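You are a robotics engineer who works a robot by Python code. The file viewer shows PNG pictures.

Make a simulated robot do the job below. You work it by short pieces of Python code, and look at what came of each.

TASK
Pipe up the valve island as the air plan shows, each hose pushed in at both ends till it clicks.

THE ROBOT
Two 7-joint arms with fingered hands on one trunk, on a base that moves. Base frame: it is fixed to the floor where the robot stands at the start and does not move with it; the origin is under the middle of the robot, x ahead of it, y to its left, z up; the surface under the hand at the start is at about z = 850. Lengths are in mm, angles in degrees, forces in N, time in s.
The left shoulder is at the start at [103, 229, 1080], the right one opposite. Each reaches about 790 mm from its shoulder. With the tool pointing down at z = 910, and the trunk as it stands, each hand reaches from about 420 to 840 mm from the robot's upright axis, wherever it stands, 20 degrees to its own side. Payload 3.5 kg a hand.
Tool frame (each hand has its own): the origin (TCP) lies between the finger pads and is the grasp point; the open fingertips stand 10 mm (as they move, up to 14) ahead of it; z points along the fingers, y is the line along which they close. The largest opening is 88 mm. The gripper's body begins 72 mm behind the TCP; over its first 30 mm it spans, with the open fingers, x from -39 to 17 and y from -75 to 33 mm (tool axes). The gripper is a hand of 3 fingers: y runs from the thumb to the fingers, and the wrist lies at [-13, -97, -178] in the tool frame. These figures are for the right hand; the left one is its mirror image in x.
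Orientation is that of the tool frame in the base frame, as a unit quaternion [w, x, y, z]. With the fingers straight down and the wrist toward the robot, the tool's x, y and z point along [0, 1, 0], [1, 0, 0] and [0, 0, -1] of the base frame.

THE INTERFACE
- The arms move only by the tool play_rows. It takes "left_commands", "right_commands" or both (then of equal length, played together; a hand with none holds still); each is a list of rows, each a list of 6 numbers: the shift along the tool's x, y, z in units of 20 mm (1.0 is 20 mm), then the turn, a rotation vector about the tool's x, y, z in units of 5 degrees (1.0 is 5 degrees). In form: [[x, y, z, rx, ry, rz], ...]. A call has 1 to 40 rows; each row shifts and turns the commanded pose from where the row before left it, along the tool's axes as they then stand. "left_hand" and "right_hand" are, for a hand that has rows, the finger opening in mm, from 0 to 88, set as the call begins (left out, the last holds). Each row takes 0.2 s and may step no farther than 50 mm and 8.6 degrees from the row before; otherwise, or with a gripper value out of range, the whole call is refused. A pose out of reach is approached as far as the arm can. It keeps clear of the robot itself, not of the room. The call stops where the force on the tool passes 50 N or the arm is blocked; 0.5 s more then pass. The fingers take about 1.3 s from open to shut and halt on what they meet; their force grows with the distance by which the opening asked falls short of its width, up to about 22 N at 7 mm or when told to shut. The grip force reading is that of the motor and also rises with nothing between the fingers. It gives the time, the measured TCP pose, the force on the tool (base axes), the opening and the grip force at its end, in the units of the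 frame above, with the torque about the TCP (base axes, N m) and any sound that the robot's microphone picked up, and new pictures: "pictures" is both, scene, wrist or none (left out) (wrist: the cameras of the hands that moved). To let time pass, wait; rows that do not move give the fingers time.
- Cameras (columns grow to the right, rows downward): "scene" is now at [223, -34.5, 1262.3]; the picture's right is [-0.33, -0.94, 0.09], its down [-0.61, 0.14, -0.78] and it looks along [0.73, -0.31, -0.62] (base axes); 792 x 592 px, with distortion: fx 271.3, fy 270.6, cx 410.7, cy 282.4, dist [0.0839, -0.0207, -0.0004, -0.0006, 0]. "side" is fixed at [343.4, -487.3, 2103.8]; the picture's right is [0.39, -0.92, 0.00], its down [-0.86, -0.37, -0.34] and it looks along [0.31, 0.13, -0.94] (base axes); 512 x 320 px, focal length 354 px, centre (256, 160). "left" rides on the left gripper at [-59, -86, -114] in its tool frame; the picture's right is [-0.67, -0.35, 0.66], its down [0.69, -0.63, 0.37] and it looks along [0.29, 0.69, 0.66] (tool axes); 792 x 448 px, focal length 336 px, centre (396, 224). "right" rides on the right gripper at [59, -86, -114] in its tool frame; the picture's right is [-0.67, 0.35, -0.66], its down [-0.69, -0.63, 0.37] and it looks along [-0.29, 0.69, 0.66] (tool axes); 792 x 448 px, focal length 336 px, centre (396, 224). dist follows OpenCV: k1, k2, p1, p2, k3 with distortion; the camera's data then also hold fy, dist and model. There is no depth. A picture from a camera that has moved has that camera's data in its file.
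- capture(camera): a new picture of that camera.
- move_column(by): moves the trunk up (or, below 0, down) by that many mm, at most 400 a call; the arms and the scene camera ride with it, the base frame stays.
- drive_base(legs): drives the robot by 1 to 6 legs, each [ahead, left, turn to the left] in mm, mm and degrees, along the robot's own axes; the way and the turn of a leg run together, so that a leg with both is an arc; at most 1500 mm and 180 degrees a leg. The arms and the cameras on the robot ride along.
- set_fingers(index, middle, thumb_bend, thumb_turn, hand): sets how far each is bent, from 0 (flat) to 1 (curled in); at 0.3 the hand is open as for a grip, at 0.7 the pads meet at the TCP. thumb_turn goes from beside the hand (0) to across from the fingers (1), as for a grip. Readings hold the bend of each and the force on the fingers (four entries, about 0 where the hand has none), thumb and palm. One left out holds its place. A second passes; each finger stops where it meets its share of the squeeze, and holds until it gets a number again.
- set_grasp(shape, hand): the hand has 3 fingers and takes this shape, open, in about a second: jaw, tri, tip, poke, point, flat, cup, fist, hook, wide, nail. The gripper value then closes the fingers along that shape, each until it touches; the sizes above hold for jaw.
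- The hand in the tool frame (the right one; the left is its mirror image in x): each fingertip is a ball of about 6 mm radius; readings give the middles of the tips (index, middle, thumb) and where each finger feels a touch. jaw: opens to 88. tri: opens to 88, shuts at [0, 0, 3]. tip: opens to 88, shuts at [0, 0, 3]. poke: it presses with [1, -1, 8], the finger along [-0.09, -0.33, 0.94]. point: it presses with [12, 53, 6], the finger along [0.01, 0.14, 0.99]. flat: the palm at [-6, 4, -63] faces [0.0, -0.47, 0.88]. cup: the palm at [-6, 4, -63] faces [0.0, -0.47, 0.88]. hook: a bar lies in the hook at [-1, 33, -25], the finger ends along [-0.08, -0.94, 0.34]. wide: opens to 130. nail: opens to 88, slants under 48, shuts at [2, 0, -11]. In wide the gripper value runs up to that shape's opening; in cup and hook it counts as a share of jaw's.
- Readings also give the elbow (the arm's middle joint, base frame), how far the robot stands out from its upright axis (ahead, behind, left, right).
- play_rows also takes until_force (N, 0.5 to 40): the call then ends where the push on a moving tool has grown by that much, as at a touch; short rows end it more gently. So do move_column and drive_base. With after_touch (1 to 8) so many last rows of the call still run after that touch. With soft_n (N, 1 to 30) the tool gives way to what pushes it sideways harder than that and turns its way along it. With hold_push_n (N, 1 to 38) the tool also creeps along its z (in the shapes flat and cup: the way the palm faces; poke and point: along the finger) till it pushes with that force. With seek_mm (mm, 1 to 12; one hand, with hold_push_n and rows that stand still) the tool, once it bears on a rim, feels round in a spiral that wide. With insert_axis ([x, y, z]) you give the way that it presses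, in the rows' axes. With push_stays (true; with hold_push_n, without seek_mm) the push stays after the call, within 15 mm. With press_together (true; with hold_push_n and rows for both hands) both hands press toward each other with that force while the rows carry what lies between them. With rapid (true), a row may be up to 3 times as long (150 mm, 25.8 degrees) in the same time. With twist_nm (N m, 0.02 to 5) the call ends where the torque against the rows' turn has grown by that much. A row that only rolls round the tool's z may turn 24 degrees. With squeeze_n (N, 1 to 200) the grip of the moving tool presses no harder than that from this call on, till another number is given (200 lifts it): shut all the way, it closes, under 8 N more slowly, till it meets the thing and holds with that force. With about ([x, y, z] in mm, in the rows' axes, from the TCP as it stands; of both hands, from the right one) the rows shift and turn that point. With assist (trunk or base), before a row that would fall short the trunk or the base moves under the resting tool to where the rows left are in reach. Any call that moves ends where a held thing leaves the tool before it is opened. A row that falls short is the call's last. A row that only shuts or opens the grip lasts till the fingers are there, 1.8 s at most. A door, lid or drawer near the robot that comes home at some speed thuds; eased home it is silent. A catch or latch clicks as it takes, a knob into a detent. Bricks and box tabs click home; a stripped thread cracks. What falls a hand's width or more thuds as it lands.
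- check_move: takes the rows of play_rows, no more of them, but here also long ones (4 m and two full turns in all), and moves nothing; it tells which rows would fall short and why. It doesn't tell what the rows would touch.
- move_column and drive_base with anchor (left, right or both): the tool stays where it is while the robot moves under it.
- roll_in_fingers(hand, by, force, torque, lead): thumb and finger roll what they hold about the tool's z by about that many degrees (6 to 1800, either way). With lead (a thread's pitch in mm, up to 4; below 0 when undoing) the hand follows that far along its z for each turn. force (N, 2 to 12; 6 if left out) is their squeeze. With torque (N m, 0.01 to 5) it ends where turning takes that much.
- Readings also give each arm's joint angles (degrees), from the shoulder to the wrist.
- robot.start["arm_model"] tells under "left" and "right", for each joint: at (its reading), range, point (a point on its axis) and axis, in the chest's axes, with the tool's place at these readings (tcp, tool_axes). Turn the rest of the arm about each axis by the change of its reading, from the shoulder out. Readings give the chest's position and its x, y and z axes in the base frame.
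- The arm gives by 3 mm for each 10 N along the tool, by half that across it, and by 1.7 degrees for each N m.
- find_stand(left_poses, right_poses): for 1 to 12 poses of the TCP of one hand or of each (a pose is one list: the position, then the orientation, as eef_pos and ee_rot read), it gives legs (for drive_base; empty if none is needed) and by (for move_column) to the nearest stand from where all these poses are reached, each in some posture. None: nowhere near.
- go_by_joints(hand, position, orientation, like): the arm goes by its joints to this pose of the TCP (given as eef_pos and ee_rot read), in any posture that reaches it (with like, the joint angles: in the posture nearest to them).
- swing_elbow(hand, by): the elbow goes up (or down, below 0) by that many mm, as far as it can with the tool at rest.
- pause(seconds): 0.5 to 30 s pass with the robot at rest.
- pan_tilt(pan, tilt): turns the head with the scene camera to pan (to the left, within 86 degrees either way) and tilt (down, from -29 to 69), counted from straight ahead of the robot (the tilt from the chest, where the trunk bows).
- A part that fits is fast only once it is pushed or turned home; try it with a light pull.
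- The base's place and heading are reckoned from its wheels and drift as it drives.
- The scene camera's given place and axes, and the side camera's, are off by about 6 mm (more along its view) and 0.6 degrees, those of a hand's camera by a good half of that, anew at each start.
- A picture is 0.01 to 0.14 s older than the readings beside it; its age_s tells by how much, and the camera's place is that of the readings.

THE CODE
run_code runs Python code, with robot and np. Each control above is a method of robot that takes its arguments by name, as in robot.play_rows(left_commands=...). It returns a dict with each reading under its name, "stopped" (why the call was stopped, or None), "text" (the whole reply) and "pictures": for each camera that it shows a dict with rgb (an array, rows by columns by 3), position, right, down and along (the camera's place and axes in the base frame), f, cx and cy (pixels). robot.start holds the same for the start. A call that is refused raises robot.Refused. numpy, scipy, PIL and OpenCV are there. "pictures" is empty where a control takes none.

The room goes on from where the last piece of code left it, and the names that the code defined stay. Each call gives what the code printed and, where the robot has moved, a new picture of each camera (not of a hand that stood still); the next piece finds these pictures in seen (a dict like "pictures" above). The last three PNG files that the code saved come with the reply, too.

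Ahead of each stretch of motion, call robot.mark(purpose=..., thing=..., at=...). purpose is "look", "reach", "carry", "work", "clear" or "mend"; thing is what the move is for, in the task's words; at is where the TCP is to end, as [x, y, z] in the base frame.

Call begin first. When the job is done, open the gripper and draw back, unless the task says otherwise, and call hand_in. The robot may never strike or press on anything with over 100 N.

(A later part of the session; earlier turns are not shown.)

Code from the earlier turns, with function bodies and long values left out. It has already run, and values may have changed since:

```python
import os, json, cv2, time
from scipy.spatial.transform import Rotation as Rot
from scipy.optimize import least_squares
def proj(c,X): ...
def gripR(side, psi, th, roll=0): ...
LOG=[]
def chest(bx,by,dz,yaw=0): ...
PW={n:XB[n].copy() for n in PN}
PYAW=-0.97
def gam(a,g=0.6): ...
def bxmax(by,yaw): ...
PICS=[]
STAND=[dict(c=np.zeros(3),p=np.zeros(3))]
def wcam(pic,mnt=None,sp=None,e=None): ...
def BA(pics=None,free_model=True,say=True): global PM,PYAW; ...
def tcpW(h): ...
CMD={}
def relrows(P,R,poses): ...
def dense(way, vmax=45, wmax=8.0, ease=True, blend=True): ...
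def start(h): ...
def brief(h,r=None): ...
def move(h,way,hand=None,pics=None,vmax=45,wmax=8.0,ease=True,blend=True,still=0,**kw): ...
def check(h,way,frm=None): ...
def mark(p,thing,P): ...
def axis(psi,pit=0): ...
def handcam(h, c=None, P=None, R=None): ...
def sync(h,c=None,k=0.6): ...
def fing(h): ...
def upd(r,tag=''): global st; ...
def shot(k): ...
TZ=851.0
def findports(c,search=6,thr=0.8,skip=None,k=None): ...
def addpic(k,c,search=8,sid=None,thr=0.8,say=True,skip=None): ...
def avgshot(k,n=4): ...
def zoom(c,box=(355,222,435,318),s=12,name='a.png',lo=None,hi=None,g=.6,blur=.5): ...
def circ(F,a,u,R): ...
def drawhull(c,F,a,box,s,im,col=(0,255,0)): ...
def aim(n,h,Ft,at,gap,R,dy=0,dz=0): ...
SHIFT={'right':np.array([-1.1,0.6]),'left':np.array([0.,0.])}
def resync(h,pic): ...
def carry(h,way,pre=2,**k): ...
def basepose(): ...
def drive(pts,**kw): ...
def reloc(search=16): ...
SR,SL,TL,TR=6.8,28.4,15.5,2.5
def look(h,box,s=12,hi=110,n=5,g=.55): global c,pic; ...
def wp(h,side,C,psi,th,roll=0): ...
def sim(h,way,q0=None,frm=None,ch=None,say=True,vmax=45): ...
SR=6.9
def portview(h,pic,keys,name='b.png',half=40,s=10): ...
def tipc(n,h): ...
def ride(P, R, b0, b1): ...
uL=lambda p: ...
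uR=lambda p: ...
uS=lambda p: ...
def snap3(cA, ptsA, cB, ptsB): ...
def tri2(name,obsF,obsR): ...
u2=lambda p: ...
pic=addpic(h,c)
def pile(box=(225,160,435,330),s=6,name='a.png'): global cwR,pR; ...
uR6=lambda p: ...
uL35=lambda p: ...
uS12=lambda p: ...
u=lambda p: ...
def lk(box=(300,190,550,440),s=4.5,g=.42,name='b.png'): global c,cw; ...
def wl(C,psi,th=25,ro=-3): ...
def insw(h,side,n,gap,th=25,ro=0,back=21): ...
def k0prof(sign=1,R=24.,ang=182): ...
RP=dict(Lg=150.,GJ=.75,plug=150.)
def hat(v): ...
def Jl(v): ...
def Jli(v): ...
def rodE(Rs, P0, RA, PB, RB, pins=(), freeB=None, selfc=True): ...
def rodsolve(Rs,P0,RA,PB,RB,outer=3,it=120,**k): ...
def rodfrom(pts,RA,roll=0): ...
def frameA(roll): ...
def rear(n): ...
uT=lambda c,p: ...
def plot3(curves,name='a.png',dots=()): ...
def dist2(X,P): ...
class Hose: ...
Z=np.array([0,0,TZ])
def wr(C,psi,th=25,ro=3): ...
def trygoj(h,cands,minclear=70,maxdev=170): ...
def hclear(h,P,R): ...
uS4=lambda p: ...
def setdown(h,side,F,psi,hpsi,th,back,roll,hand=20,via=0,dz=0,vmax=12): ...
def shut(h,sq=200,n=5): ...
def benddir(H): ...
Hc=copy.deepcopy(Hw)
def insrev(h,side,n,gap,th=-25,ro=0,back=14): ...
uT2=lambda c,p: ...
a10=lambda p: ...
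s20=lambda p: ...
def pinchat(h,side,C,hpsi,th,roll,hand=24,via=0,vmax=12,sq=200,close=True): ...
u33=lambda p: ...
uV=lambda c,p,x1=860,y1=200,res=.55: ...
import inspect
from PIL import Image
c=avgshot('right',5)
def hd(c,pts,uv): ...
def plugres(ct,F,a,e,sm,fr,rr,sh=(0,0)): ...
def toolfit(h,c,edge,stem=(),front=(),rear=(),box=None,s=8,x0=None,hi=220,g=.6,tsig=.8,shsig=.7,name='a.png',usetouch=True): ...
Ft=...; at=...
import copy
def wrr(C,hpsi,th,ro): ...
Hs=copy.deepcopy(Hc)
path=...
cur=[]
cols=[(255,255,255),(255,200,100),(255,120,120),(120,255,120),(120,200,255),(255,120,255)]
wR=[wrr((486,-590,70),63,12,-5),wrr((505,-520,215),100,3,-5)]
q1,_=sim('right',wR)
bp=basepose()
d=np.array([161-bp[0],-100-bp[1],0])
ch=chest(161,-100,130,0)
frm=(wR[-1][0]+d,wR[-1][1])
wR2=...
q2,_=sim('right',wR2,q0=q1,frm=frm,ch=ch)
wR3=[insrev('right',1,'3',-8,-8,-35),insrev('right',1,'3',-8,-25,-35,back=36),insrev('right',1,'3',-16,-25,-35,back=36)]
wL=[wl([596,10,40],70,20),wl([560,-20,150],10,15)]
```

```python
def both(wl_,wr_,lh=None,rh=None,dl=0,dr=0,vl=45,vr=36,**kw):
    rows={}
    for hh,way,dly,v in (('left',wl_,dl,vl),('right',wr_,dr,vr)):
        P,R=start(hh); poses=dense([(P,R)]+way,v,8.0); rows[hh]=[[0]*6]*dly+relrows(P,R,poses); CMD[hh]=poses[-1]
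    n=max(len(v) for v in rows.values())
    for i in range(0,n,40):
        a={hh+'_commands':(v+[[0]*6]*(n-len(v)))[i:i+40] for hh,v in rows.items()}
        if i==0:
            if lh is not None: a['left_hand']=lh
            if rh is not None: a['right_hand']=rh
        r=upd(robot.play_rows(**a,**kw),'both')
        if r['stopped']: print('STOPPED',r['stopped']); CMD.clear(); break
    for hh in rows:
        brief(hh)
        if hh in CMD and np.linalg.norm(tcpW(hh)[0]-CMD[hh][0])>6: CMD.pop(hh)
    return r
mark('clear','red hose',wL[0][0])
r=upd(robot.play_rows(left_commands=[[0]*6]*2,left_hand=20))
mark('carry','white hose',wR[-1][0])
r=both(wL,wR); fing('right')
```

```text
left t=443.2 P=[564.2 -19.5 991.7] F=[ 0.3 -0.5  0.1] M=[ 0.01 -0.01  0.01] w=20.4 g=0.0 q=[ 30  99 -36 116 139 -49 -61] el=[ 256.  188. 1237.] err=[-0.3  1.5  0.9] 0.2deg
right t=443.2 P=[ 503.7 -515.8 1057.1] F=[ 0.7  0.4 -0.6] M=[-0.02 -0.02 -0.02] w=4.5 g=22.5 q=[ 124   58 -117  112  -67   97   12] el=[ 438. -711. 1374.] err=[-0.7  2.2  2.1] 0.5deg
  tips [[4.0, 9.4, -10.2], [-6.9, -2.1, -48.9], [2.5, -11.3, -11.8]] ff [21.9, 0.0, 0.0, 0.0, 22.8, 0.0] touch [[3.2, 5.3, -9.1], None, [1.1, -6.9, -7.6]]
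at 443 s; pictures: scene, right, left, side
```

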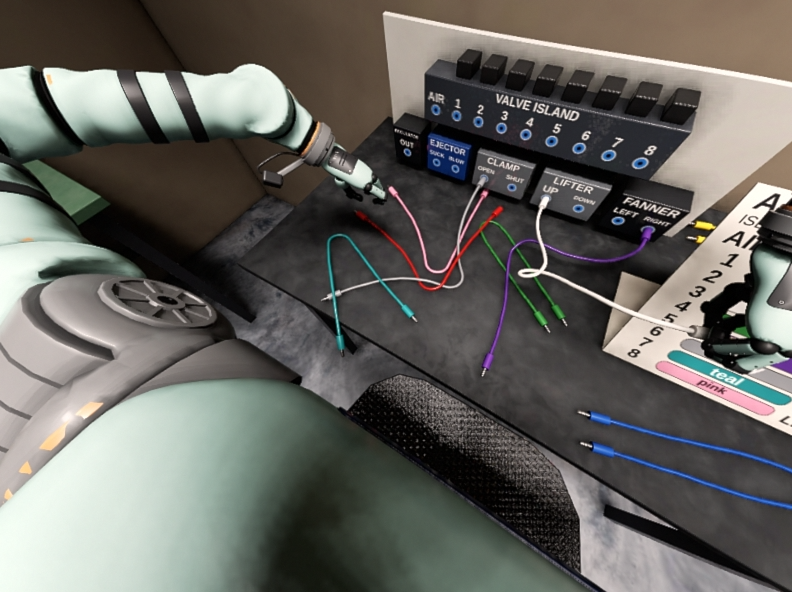

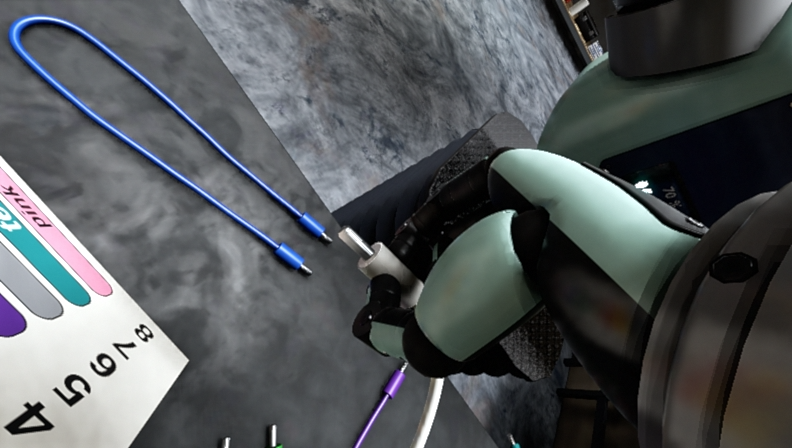

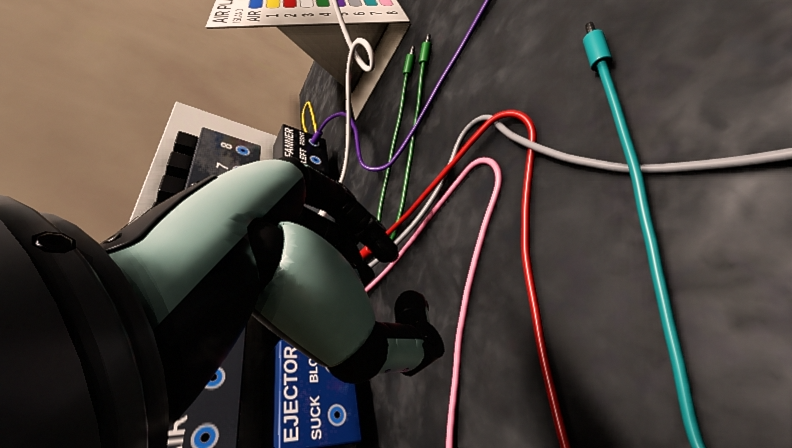

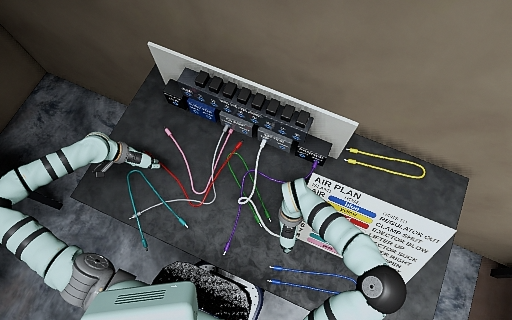

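```python
mark('carry','white hose',insrev('right',1,'3',30,-8,-35)[0])
r=drive([(159,-100,0)]); cwS=reloc(); brief('right'); fing('right')
```

```text
legs [[5.6, 244.1, -0.1]]
scene 12 ports; offset [0.  0.2 0.6] spread [0.  0.7 0.2] ncc 0.91 
rms 0.14 panel [ 827.05   -1.04 1027.82  902.8 ] +- [0. 0. 0. 0.] pitch -49.97 stand [ 0.75  1.54 -0.63] +- [1.07 1.48 0.15]
base [159.2 -96.1   0.1]
right t=445.8 P=[ 509.7 -268.5 1058.5] F=[-0.1 -0.1 -1.3] M=[-0.04 -0.02 -0.02] w=4.6 g=21.9 q=[ 124   58 -117  112  -67   98   12] el=[ 442. -464. 1371.]
  tips [[4.0, 9.4, -10.2], [-6.9, -2.1, -48.9], [2.5, -11.3, -11.8]] ff [22.0, 0.0, 0.1, 0.0, 23.0, 0.0] touch [[2.6, 6.3, -9.0], None, [1.1, -7.2, -7.7]]
at 446 s; pictures: scene, right, left, side
```

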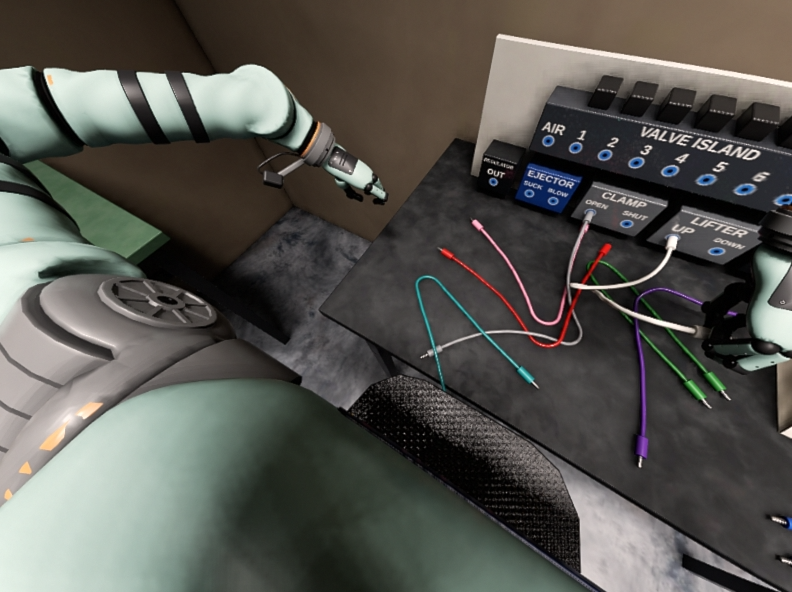

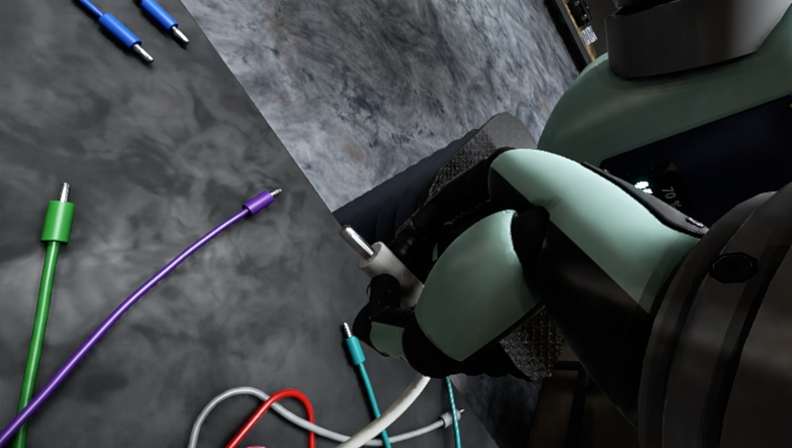

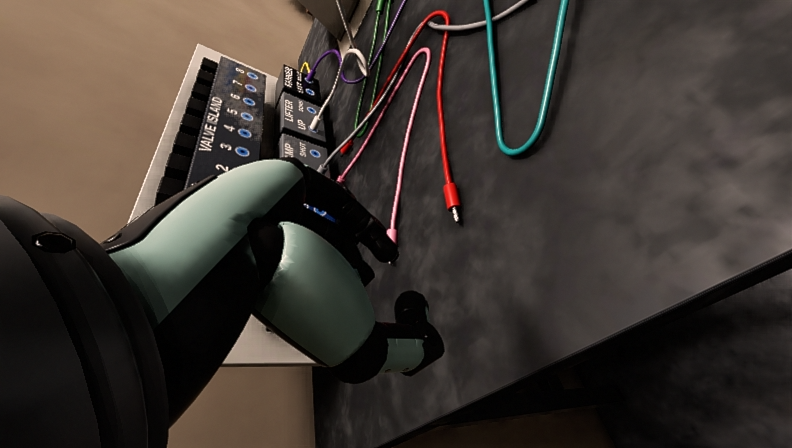

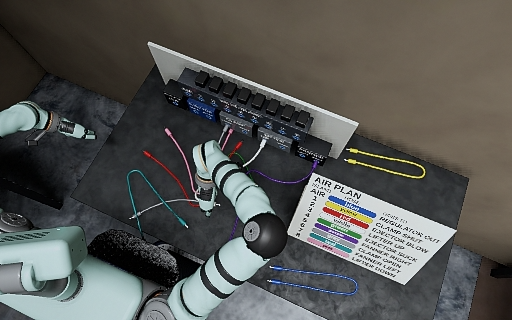

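```python
def Rplug(R0,at,pitch=0,yaw=0): return Rot.align_vectors([axis(PYAW+yaw,pitch)],[R0@at])[0].as_matrix()@R0
h='right'
R3=Rplug(gripR(1,PYAW+180,-6,-35),at,3,0)
for gap in (110,70,40,10,0,-8):
    P,_=aim('3',h,Ft,at,gap,R3); cc=handcam(h,seen['right'],P,R3)
    print(gap,hclear(h,P,R3),'cam',(cc['position']-PW['3']).round(),{k:proj(cc,PW[k])[0].round().tolist() for k in ('2','3','4','5','SHUT','UP')})
way=[wrr((600,-178,255),145,-3,-20),aim('3',h,Ft,at,95,R3,dz=28),aim('3',h,Ft,at,60,R3,dz=3)]
print(check(h,way)); sim(h,way)
```

```text
110 [ 86. 119. 134. 135. 132. 134. 127. 153.] cam [-88.   8. 132.] {'2': [-81.0, 129.0], '3': [58.0, 9.0], '4': [176.0, -93.0], '5': [276.0, -180.0], 'SHUT': [241.0, 53.0], 'UP': [316.0, -23.0]}
70 [ 52.  82.  96.  95.  92.  94.  87. 120.] cam [-48.   7. 132.] {'2': [63.0, 219.0], '3': [177.0, 104.0], '4': [276.0, 5.0], '5': [362.0, -81.0], 'SHUT': [289.0, 96.0], 'UP': [358.0, 21.0]}
40 [33. 56. 68. 65. 62. 64. 57. 98.] cam [-18.   6. 132.] {'2': [152.0, 275.0], '3': [253.0, 164.0], '4': [340.0, 67.0], '5': [417.0, -18.0], 'SHUT': [322.0, 125.0], 'UP': [387.0, 51.0]}
10 [26. 36. 40. 35. 32. 34. 27. 79.] cam [ 12.   6. 132.] {'2': [229.0, 324.0], '3': [319.0, 217.0], '4': [397.0, 122.0], '5': [466.0, 39.0], 'SHUT': [353.0, 153.0], 'UP': [415.0, 79.0]}
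0 [20. 32. 30. 25. 22. 24. 17. 74.] cam [ 22.   6. 132.] {'2': [253.0, 339.0], '3': [339.0, 233.0], '4': [414.0, 139.0], '5': [481.0, 56.0], 'SHUT': [363.0, 162.0], 'UP': [423.0, 89.0]}
-8 [14. 30. 23. 18. 14. 16.  9. 70.] cam [ 30.   6. 132.] {'2': [271.0, 350.0], '3': [354.0, 245.0], '4': [428.0, 152.0], '5': [493.0, 70.0], 'SHUT': [370.0, 169.0], 'UP': [430.0, 96.0]}
('every row is in reach', 12)
0 q [118  44 -96  96 -99 114 -21] minscore 36 lim 36 arm 262 hand 188 body 203
1 q [ 104   43  -91   80 -105   97  -58] minscore 50 lim 50 arm 196 hand 89 body 219
2 q [  99   37  -88   68 -109   99  -65] minscore 48 lim 48 arm 157 hand 47 body 241
at 449 s; pictures: scene, side
```

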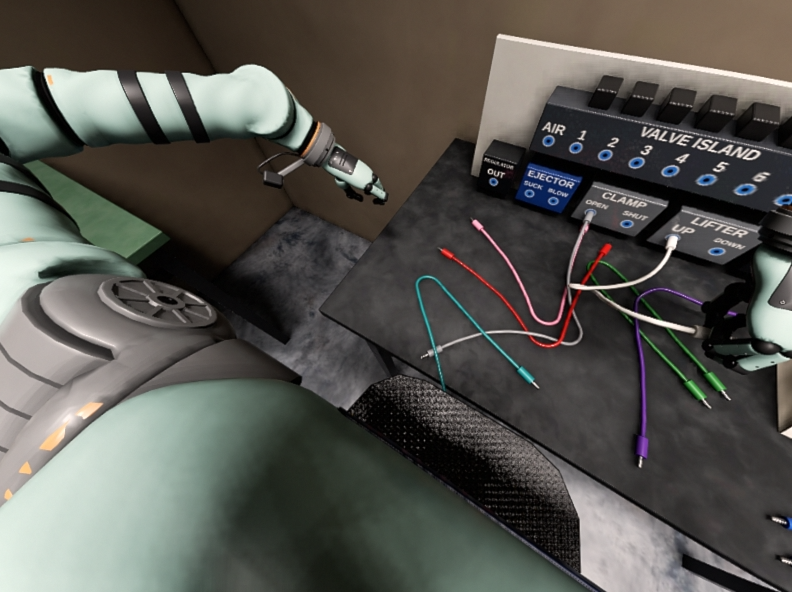

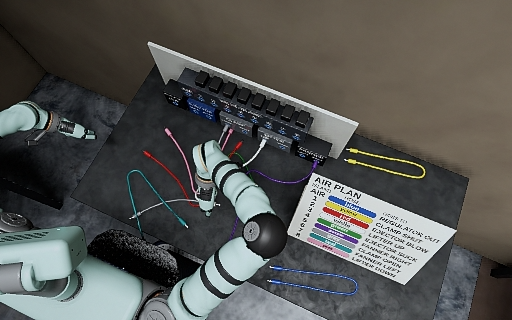

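```python
way=[wrr((600,-178,255),145,-3,-20),aim('3',h,Ft,at,100,R3,dz=28),aim('3',h,Ft,at,65,R3,dz=1)]
r=carry(h,way,pre=0)
RB=(310,200,470,350)
look(h,RB,8,hi=200); tipc('3',h)
Image.fromarray(cv2.resize(gam(c['rgb'],.7),None,fx=2,fy=2,interpolation=cv2.INTER_CUBIC)).save('b.png')
```

```text
rows 13
right t=454.4 P=[ 733.9 -169.1 1018.7] F=[ 0.1 -1.3 -0.1] M=[-0.01  0.02  0.04] w=4.4 g=21.3 q=[ 111   37 -109   72  -86   83  -60] el=[ 505. -373. 1308.] err=[ 1.3 -0.2  1.4] 0.3deg
   right_touch : [[2.1, 5.3, -9.2], None, [2.7, -7.2, -8.6]]
   right joints allow a turn about the tool's z of : [60.0, -240.0]
  tips [[4.0, 9.4, -10.2], [-6.9, -2.1, -48.9], [2.5, -11.3, -11.8]] ff [20.8, 0.0, 0.0, 0.0, 21.3, 0.1] touch [[2.1, 5.3, -9.2], None, [2.7, -7.2, -8.6]]
right no ports
  tip (est) rel port [-64.    0.1   1.3] heading -0.0 pitch 3.0
at 455 s; pictures: scene, right, side, a.png, b.png
```

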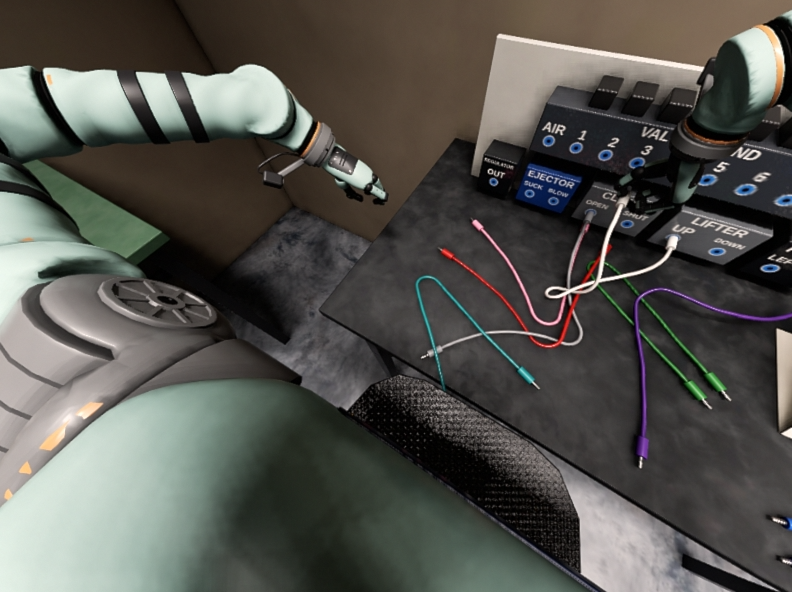

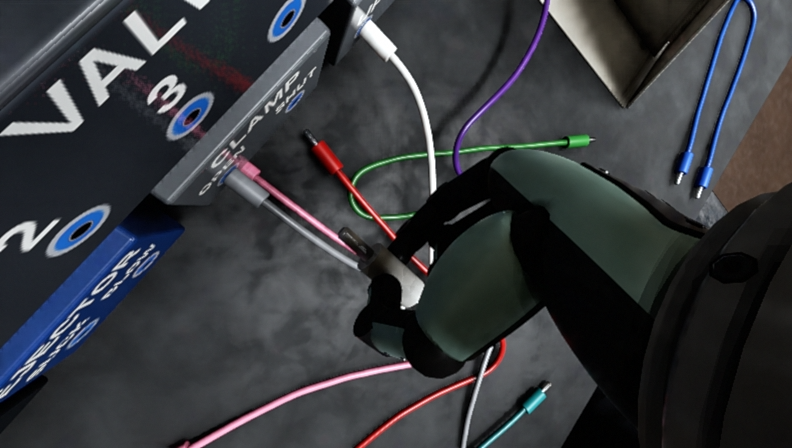

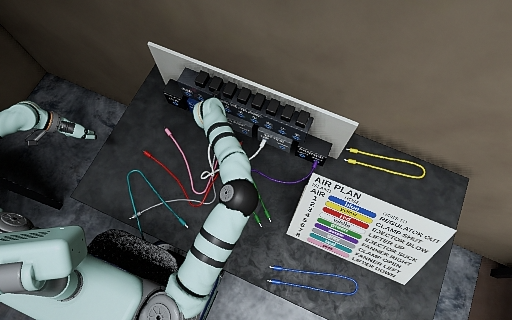

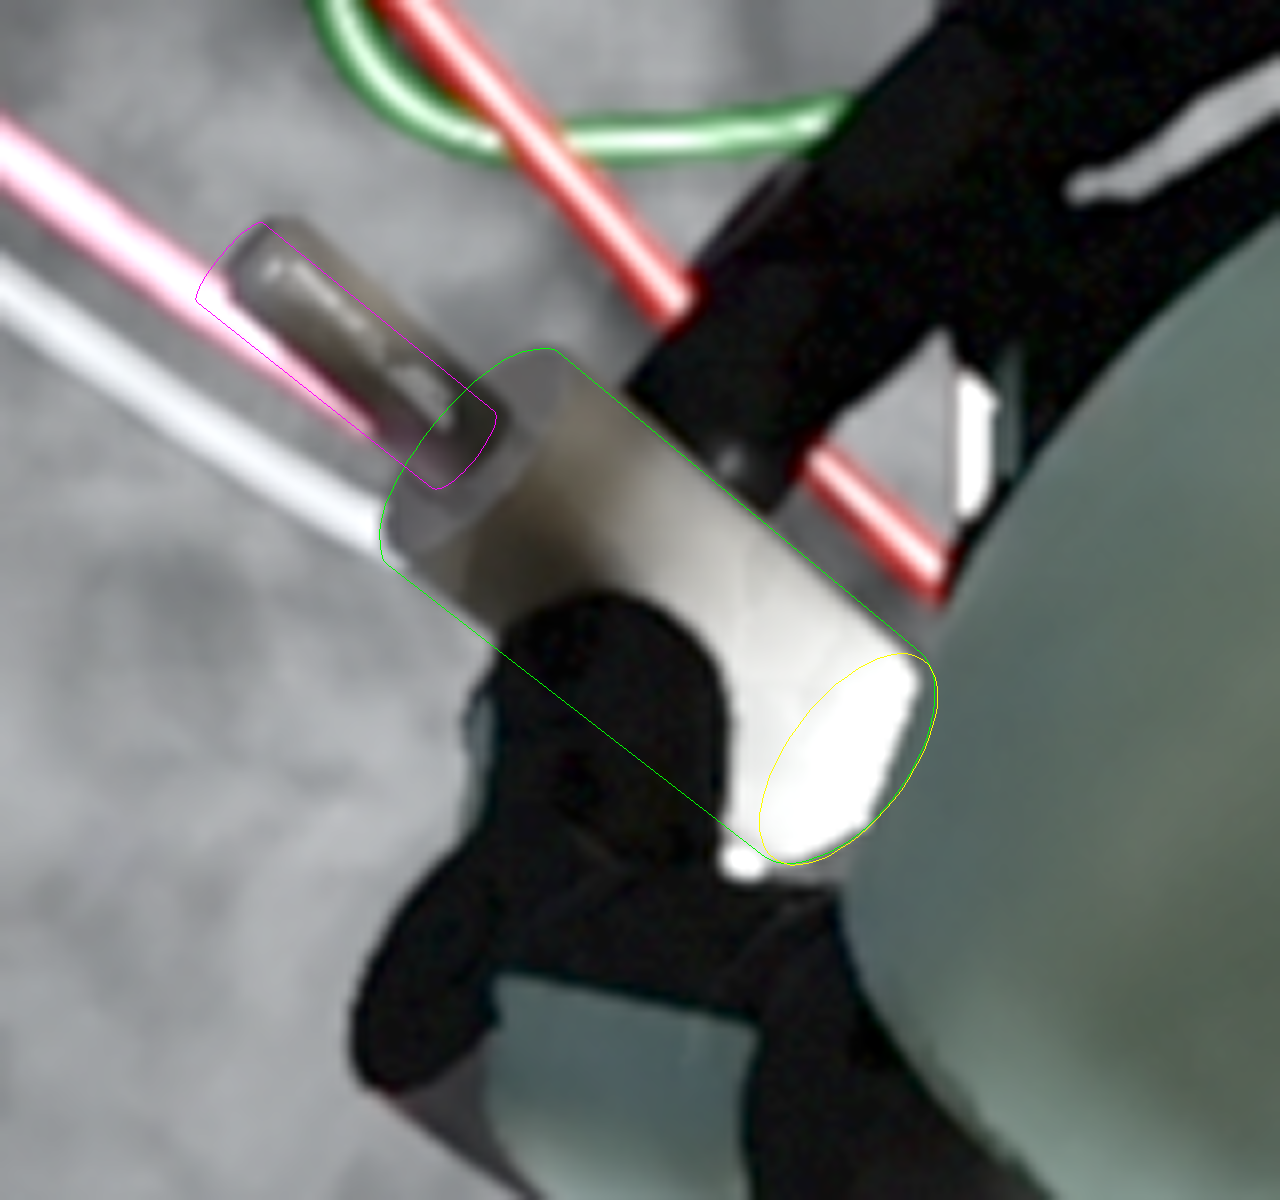

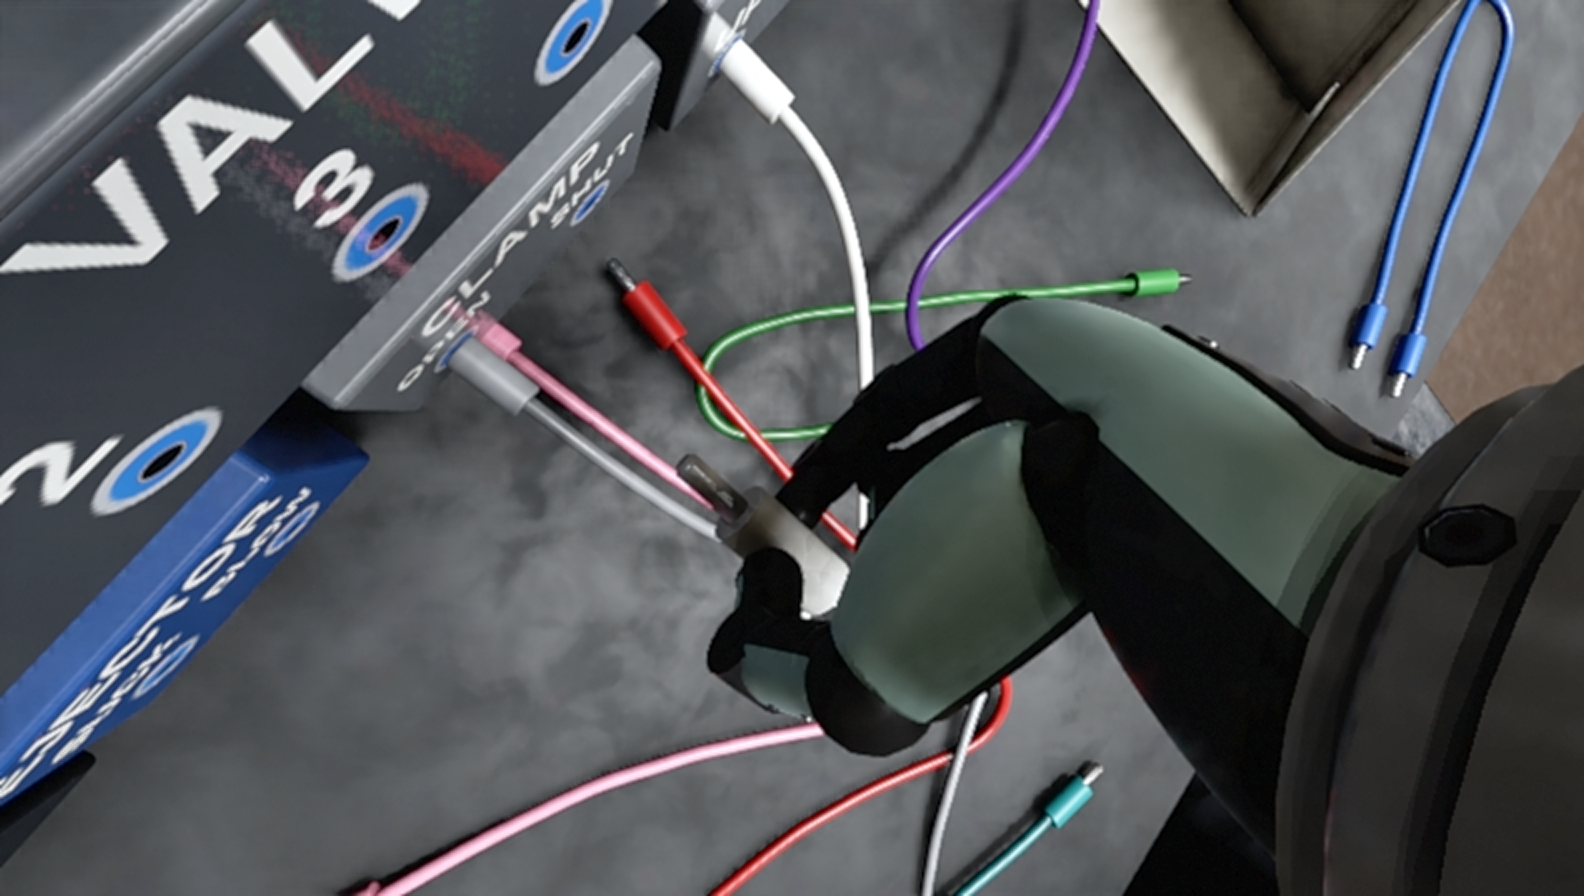

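```python
portview(h,pic,['2','3'],half=40,s=8)
```

```text
at 455 s; pictures: b.png
```

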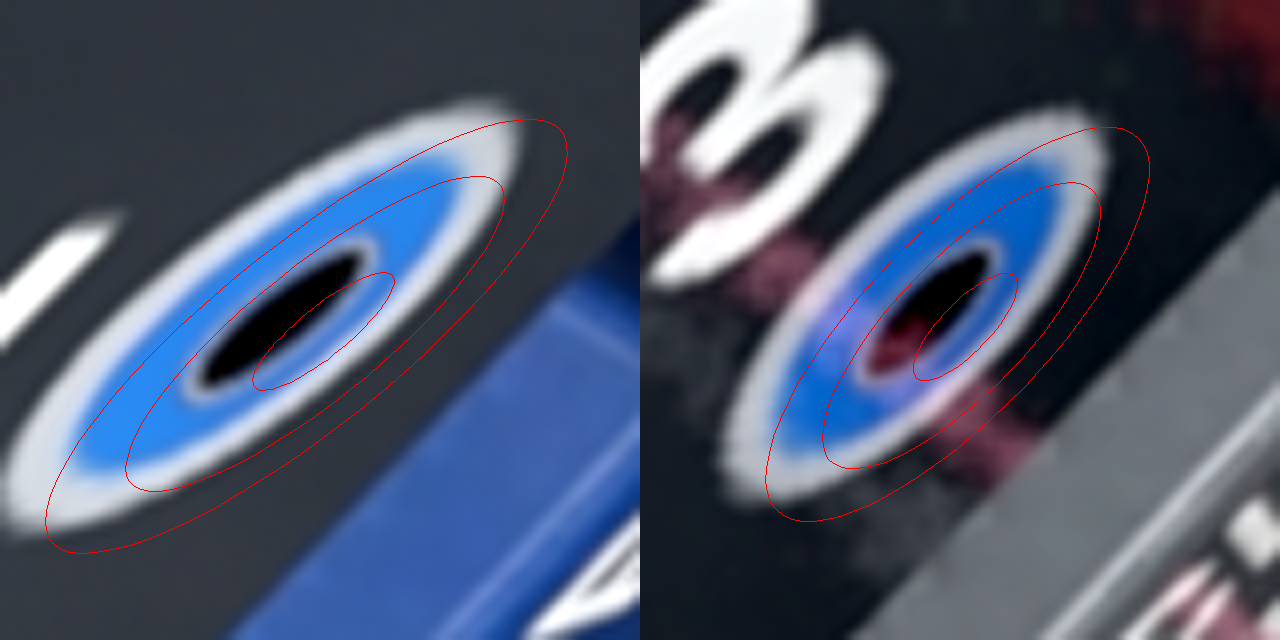

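```python
src=inspect.getsource(findports).replace('if v[0]<0.3: continue','if v[0]<VMIN[0]: continue'); VMIN=[0.16]
import linecache
def redef(src,name):
    fn='<redef-%s-%d>'%(name,len(LOG)); linecache.cache[fn]=(len(src),None,src.splitlines(True),fn); exec(compile(src,fn,'exec'),globals())
redef(src,'findports')
PICS.pop(); c=avgshot(h,6); pic=addpic(h,c,search=12,thr=.72); print({k:v.round(1) for k,v in pic['obs'].items()})
BA([p for p in PICS if p['s']==len(STAND)-1],free_model=False); resync(h,pic); print(pic['e'])
portview(h,pic,['2','3'],half=40,s=8)
Ft,at=toolfit('right',c,[(570,348),(690,445),(800,540),(880,610),(392,568),(470,632)],[(305,226),(380,298),(450,368),(232,300),(300,368),(360,425),(250,238)],[(560,400),(535,450),(490,503),(430,548)],(),RB,8,x0=(Ft,at),hi=120)
tipc('3',h)
```

```text
right 3 ports; offset [0.  0.7 4.5] spread [0.  1.7 0. ] ncc 0.92 {'2': ([-1.0, 4.5], 0.92, 1.0), '3': ([0.7, 4.5], 0.92, 1.0), '4': ([2.4, 4.5], 0.92, 0.82)}
{'2': array([ 80.6, 230.2]), '3': array([191.4, 116.6]), '4': array([287.5,  18. ])}
rms 0.15 panel [ 827.05   -1.04 1027.82  902.8 ] +- [0. 0. 0. 0.] pitch -49.97 stand [-0.05  1.34 -0.65] +- [0.72 1.23 0.1 ]
[ 0.5   0.27  0.09  0.02 -0.02  0.02]
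front [ 15.8  -3.7 -12. ] +- [0.4 0.4 0.6] axis [ 1.   -0.07  0.  ] +- [1.4 1.1] lean 0.2 yaw -4.3 shift [-0.6  0. ] tip [ 31.3  -4.9 -11.9] +- [0.4 0.5 0.7]
  res [ 0.2  1.4  1.5  1.4  2.6  2.8  2.5  0.5 -2.1 -2.5  0.4  2.2 -0.9 -0.6  0.1 -0.1 -0.3  0.2 -0.7  2.4 -1.1 -0.  -0. ] touch along [14.3, 12.8]
  tip (est) rel port [-64.4  -0.8   3.2] heading -1.1 pitch 3.9
at 455 s; pictures: b.png, a.png
```

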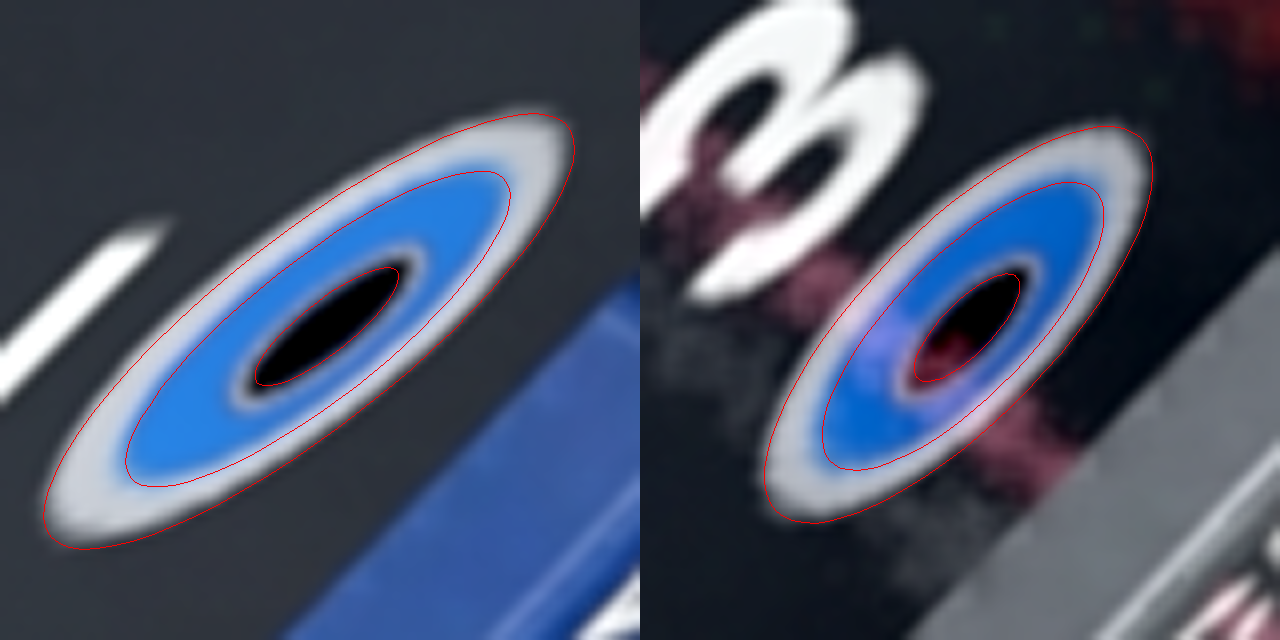

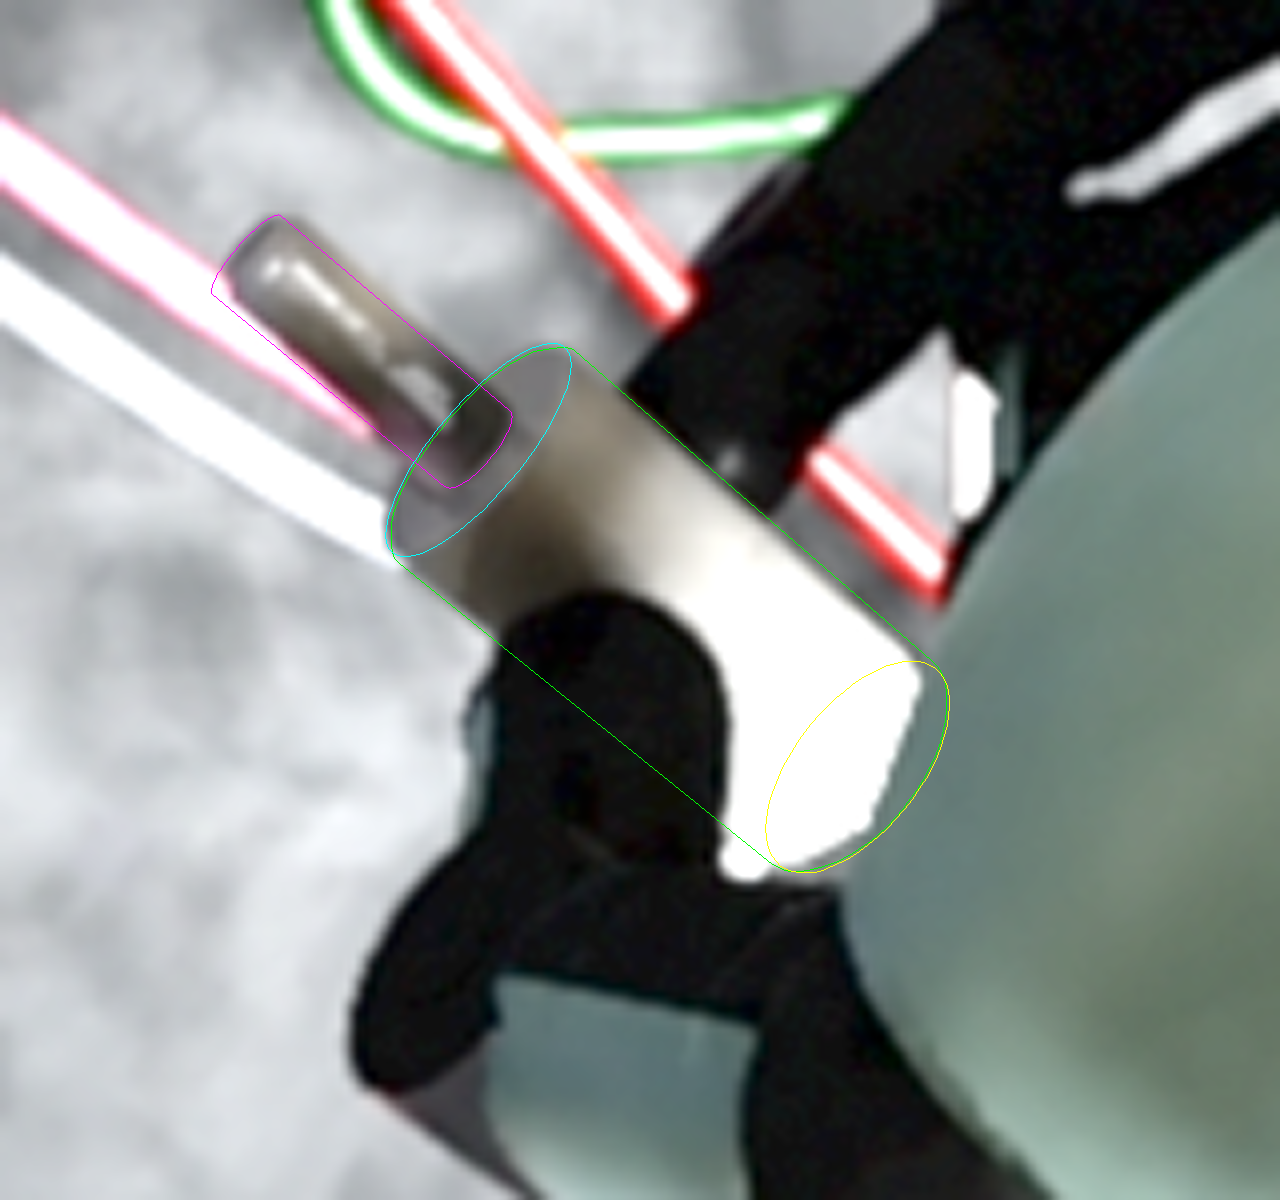

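```python
def touchmid(h,n=6):
    T=[]
    for tag,r in LOG[::-1]:
        t=r.get(h+'_touch')
        if h+'_fingertips' not in r: continue
        if not t or not t[0] or not t[2]: break
        if np.linalg.norm(np.array(t[0])-t[2])>17: break
        T.append((np.array(t[0])+t[2])/2)
        if len(T)>=n: break
    return (np.mean(T,0),len(T)) if T else (None,0)
def toolfit(h,c,edge,stem=(),front=(),rear=(),box=None,s=8,x0=None,hi=220,g=.6,shsig=.7,name='a.png',nt=6,mid=None,msig=None):
    ct=handcam(h,c,np.zeros(3),np.eye(3)); m,k=touchmid(h,nt) if mid is None else (np.array(mid,float),1)
    sg=np.array(msig) if msig is not None else np.hypot([.35,.35,.6],.45/np.sqrt(max(k,1)))
    cv=lambda p: np.array(p,float).reshape(-1,2)/s+box[:2]; E=[cv(p) for p in (edge,stem,front,rear)]; nb=len(E[0])+len(E[1])
    F0,a0=x0; a0=a0/np.linalg.norm(a0); u=np.cross(a0,[0,1,0.]); u/=np.linalg.norm(u); v=np.cross(a0,u)
    def ax(x): a=a0+np.radians(x[3])*u+np.radians(x[4])*v; return a/np.linalg.norm(a)
    def f(x):
        a=ax(x); r=plugres(ct,x[:3],a,*E,x[5:7]); r[:nb]-=x[7]/.4; d=m-x[:3]; d=d-(d@a)*a
        return np.concatenate([r,(x[5:7]-SHIFT[h])/shsig,d/sg,x[3:5]/30,[x[7]/.5]])
    o=least_squares(f,np.r_[F0,0,0,SHIFT[h],0]); x=o.x; a=ax(x); C=np.linalg.inv(o.jac.T@o.jac); sd_=np.sqrt(np.diag(C))
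    J=np.c_[np.eye(3),TL*np.radians(1)*u,TL*np.radians(1)*v,np.zeros((3,3))]
    print('front',x[:3].round(1),'axis',a.round(3),'+-',sd_[3:5].round(1),'lean %.1f yaw %.1f'%(np.degrees(np.arcsin(a[2])),np.degrees(np.arctan2(a[1],abs(a[0])))),'shift/bias',x[5:].round(1),'tip',(x[:3]+TL*a).round(1),'+-',np.sqrt(np.diag(J@C@J.T)).round(1)); print('  res',o.fun.round(1),'pinch behind front %.1f'%((x[:3]-m)@a),'mid',m.round(1),k)
    ct['cx']-=x[5]; ct['cy']-=x[6]
    im=drawhull(ct,x[:3],a,box,s,zoom(c,box,s,None,hi=hi,g=g)); cv2.polylines(im,[((proj(ct,circ(x[:3],a,0,SR-.2))-box[:2])*s).astype(np.int32)],True,(0,255,255),1)
    Image.fromarray(im).save(name); return x[:3],a
Ft,at=toolfit('right',c,[(570,348),(690,445),(800,540),(880,610),(392,568),(470,632)],[(305,226),(380,298),(450,368),(232,300),(300,368),(360,425),(250,238)],[(560,400),(535,450),(490,503),(430,548)],(),RB,8,x0=(Ft,at),hi=120)
tipc('3',h)
def sceneplug(h,n=6,half=22,s=22,name='b.png',extra=()):
    cs=avgshot('scene',n); p_=addpic('scene',cs,say=False); BA([p for p in PICS if p['s']==len(STAND)-1],free_model=False,say=False); cw_=wcam(p_)
    P,R=start(h); F=P+R@Ft; a=R@at; u=proj(cw_,F-10*a)[0]; box=(int(u[0]-half),int(u[1]-half),int(u[0]+half),int(u[1]+half))
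    c2=dict(cw_); c2['cx']+=.5; c2['cy']+=.5
    im=zoom(cs,box,s,None,lo=0,hi=255,g=.6,blur=.1); Image.fromarray(drawhull(c2,F,a,box,s,im)).save(name); return cw_,box
sceneplug(h)
```

```text
front [14.7 -1.6 -9.1] axis [ 1.   -0.07  0.  ] +- [1.4 1.2] lean 0.2 yaw -4.0 shift/bias [-0.8  0.4  0.7] tip [30.1 -2.7 -9.1] +- [0.4 0.6 0.7]
  res [-0.3  1.1  1.4  1.4  1.9  1.9  1.  -0.9 -3.3 -3.5 -0.8  0.9  0.2 -0.3  0.3  0.2  0.1 -0.  -0.2  0.   0.7  0.5  0.  -0.   1.4] pinch behind front 12.7 mid [ 2.  -0.5 -8.9] 6
  tip (est) rel port [-65.4  -0.8  -0.4] heading -1.3 pitch 3.7
at 455 s; pictures: a.png, b.png
```

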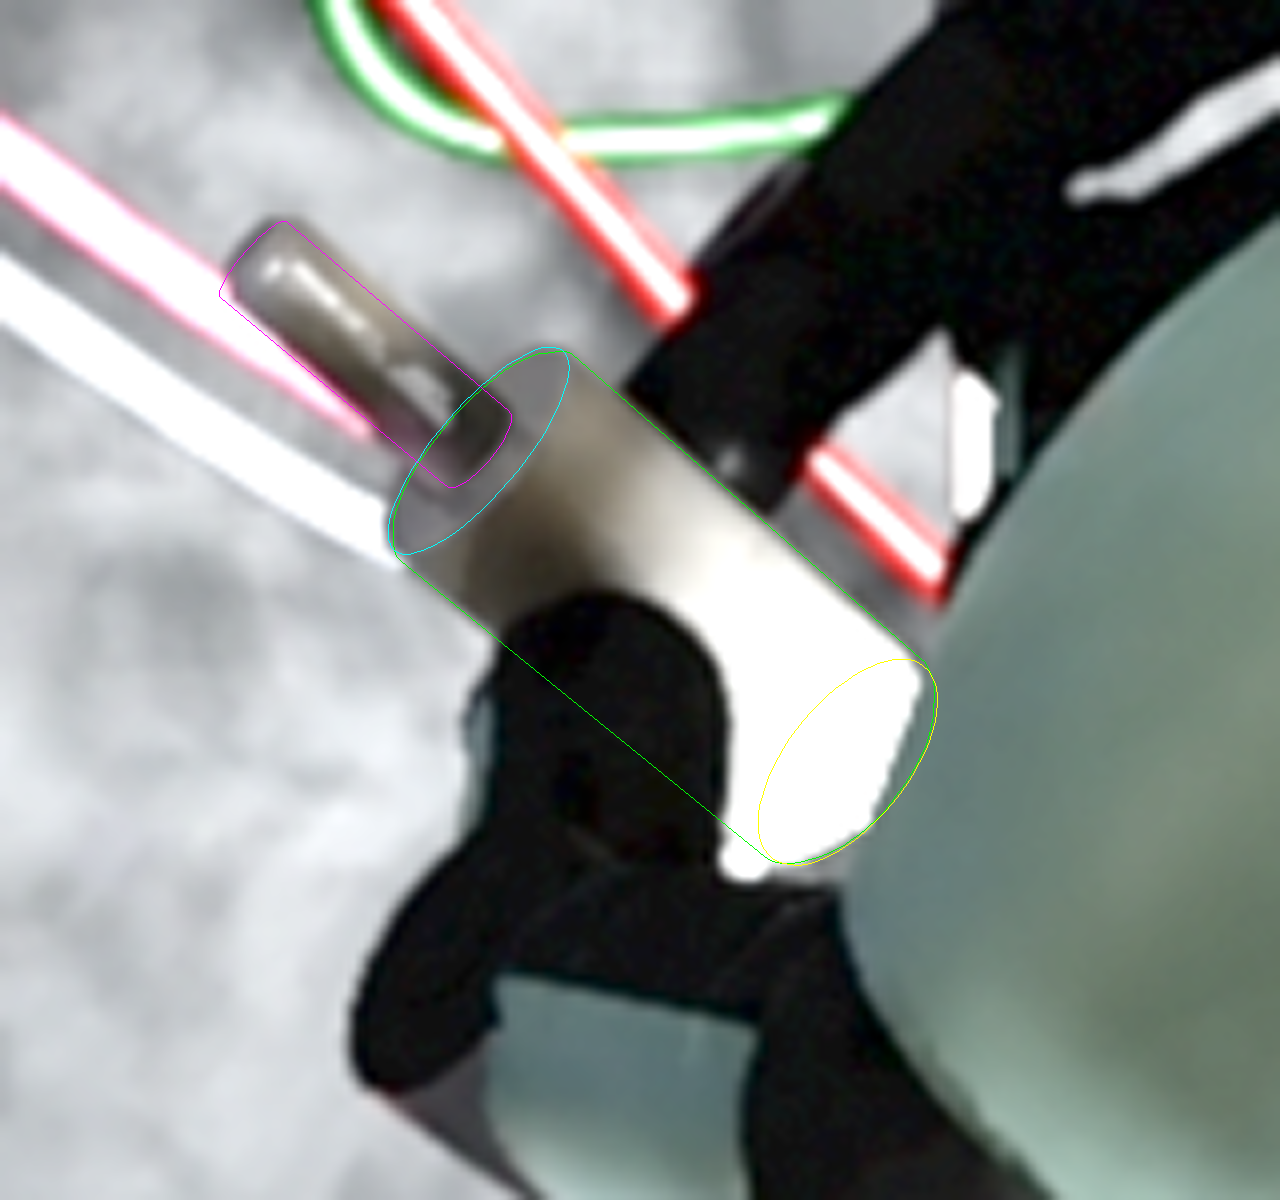

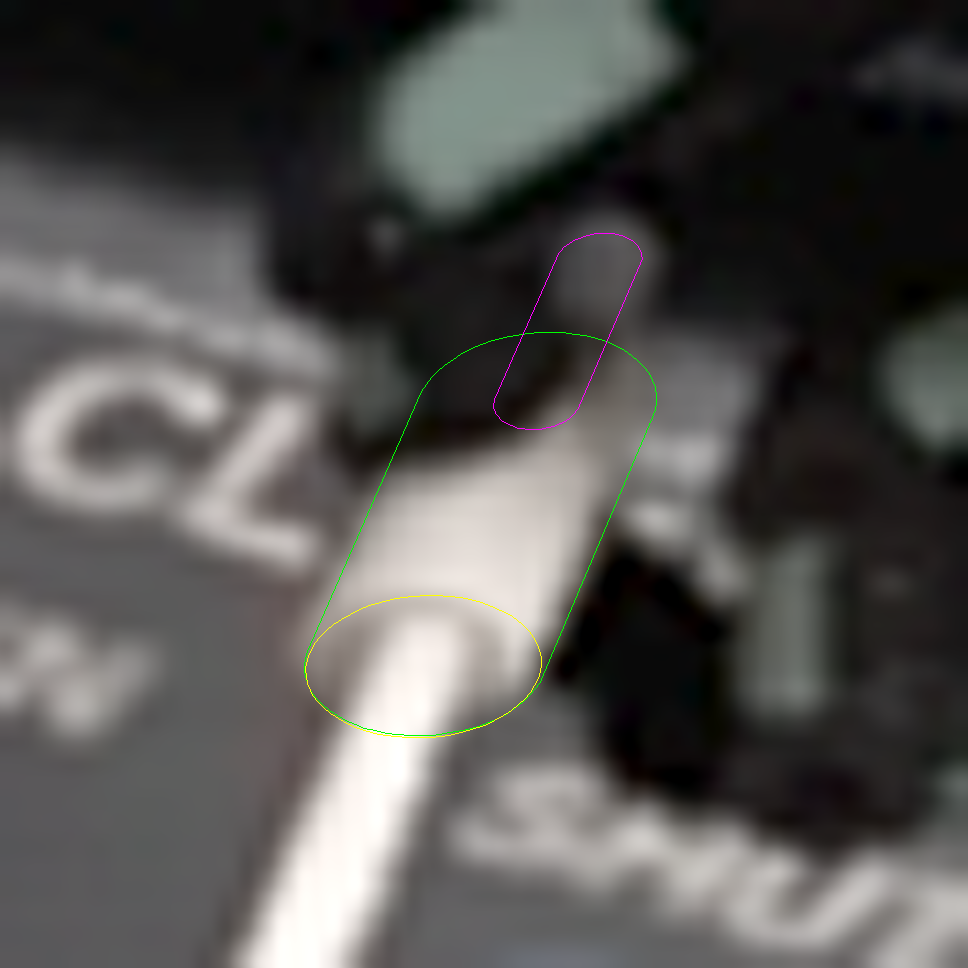

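```python
P,R=start(h); R3=Rplug(R,at,4.5,0)
tgt=aim('3',h,Ft,at,4,R3,dz=-.5); mark('work','white hose into port 3',aim('3',h,Ft,at,-15,R3)[0])
r=move(h,[tgt],vmax=22); sync(h,shot(h),.35); tipc('3',h); fing(h)
cw_,box=sceneplug(h,half=20,s=24)
c=avgshot(h,4); Image.fromarray(drawhull(handcam(h,c,np.zeros(3),np.eye(3)),Ft,at,RB,8,zoom(c,RB,8,None,hi=150,g=.6))).save('a.png')
```

```text
right t=455.9 P=[ 794.  -171.5 1017.1] F=[-0.5  0.2  1.2] M=[-0.02 -0.02  0.03] w=5.0 g=21.9 q=[ 107   25 -110   43  -84   91  -79] el=[ 517. -325. 1266.] err=[-0.5 -1.4  0. ] 0.3deg
   right_touch : [[2.1, 6.5, -8.3], None, [3.1, -6.7, -9.7]]
   right joints allow a turn about the tool's z of : [10.0, -180.0]
  tip (est) rel port [-4.1 -0.4 -0.6] heading -0.1 pitch 4.5
  tips [[4.0, 9.4, -10.2], [-6.9, -2.1, -48.9], [2.5, -11.3, -11.8]] ff [21.8, 0.0, 0.1, 0.0, 21.1, 0.1] touch [[2.1, 6.5, -8.3], None, [3.1, -6.7, -9.7]]
at 459 s; pictures: scene, right, side, b.png, a.png
```

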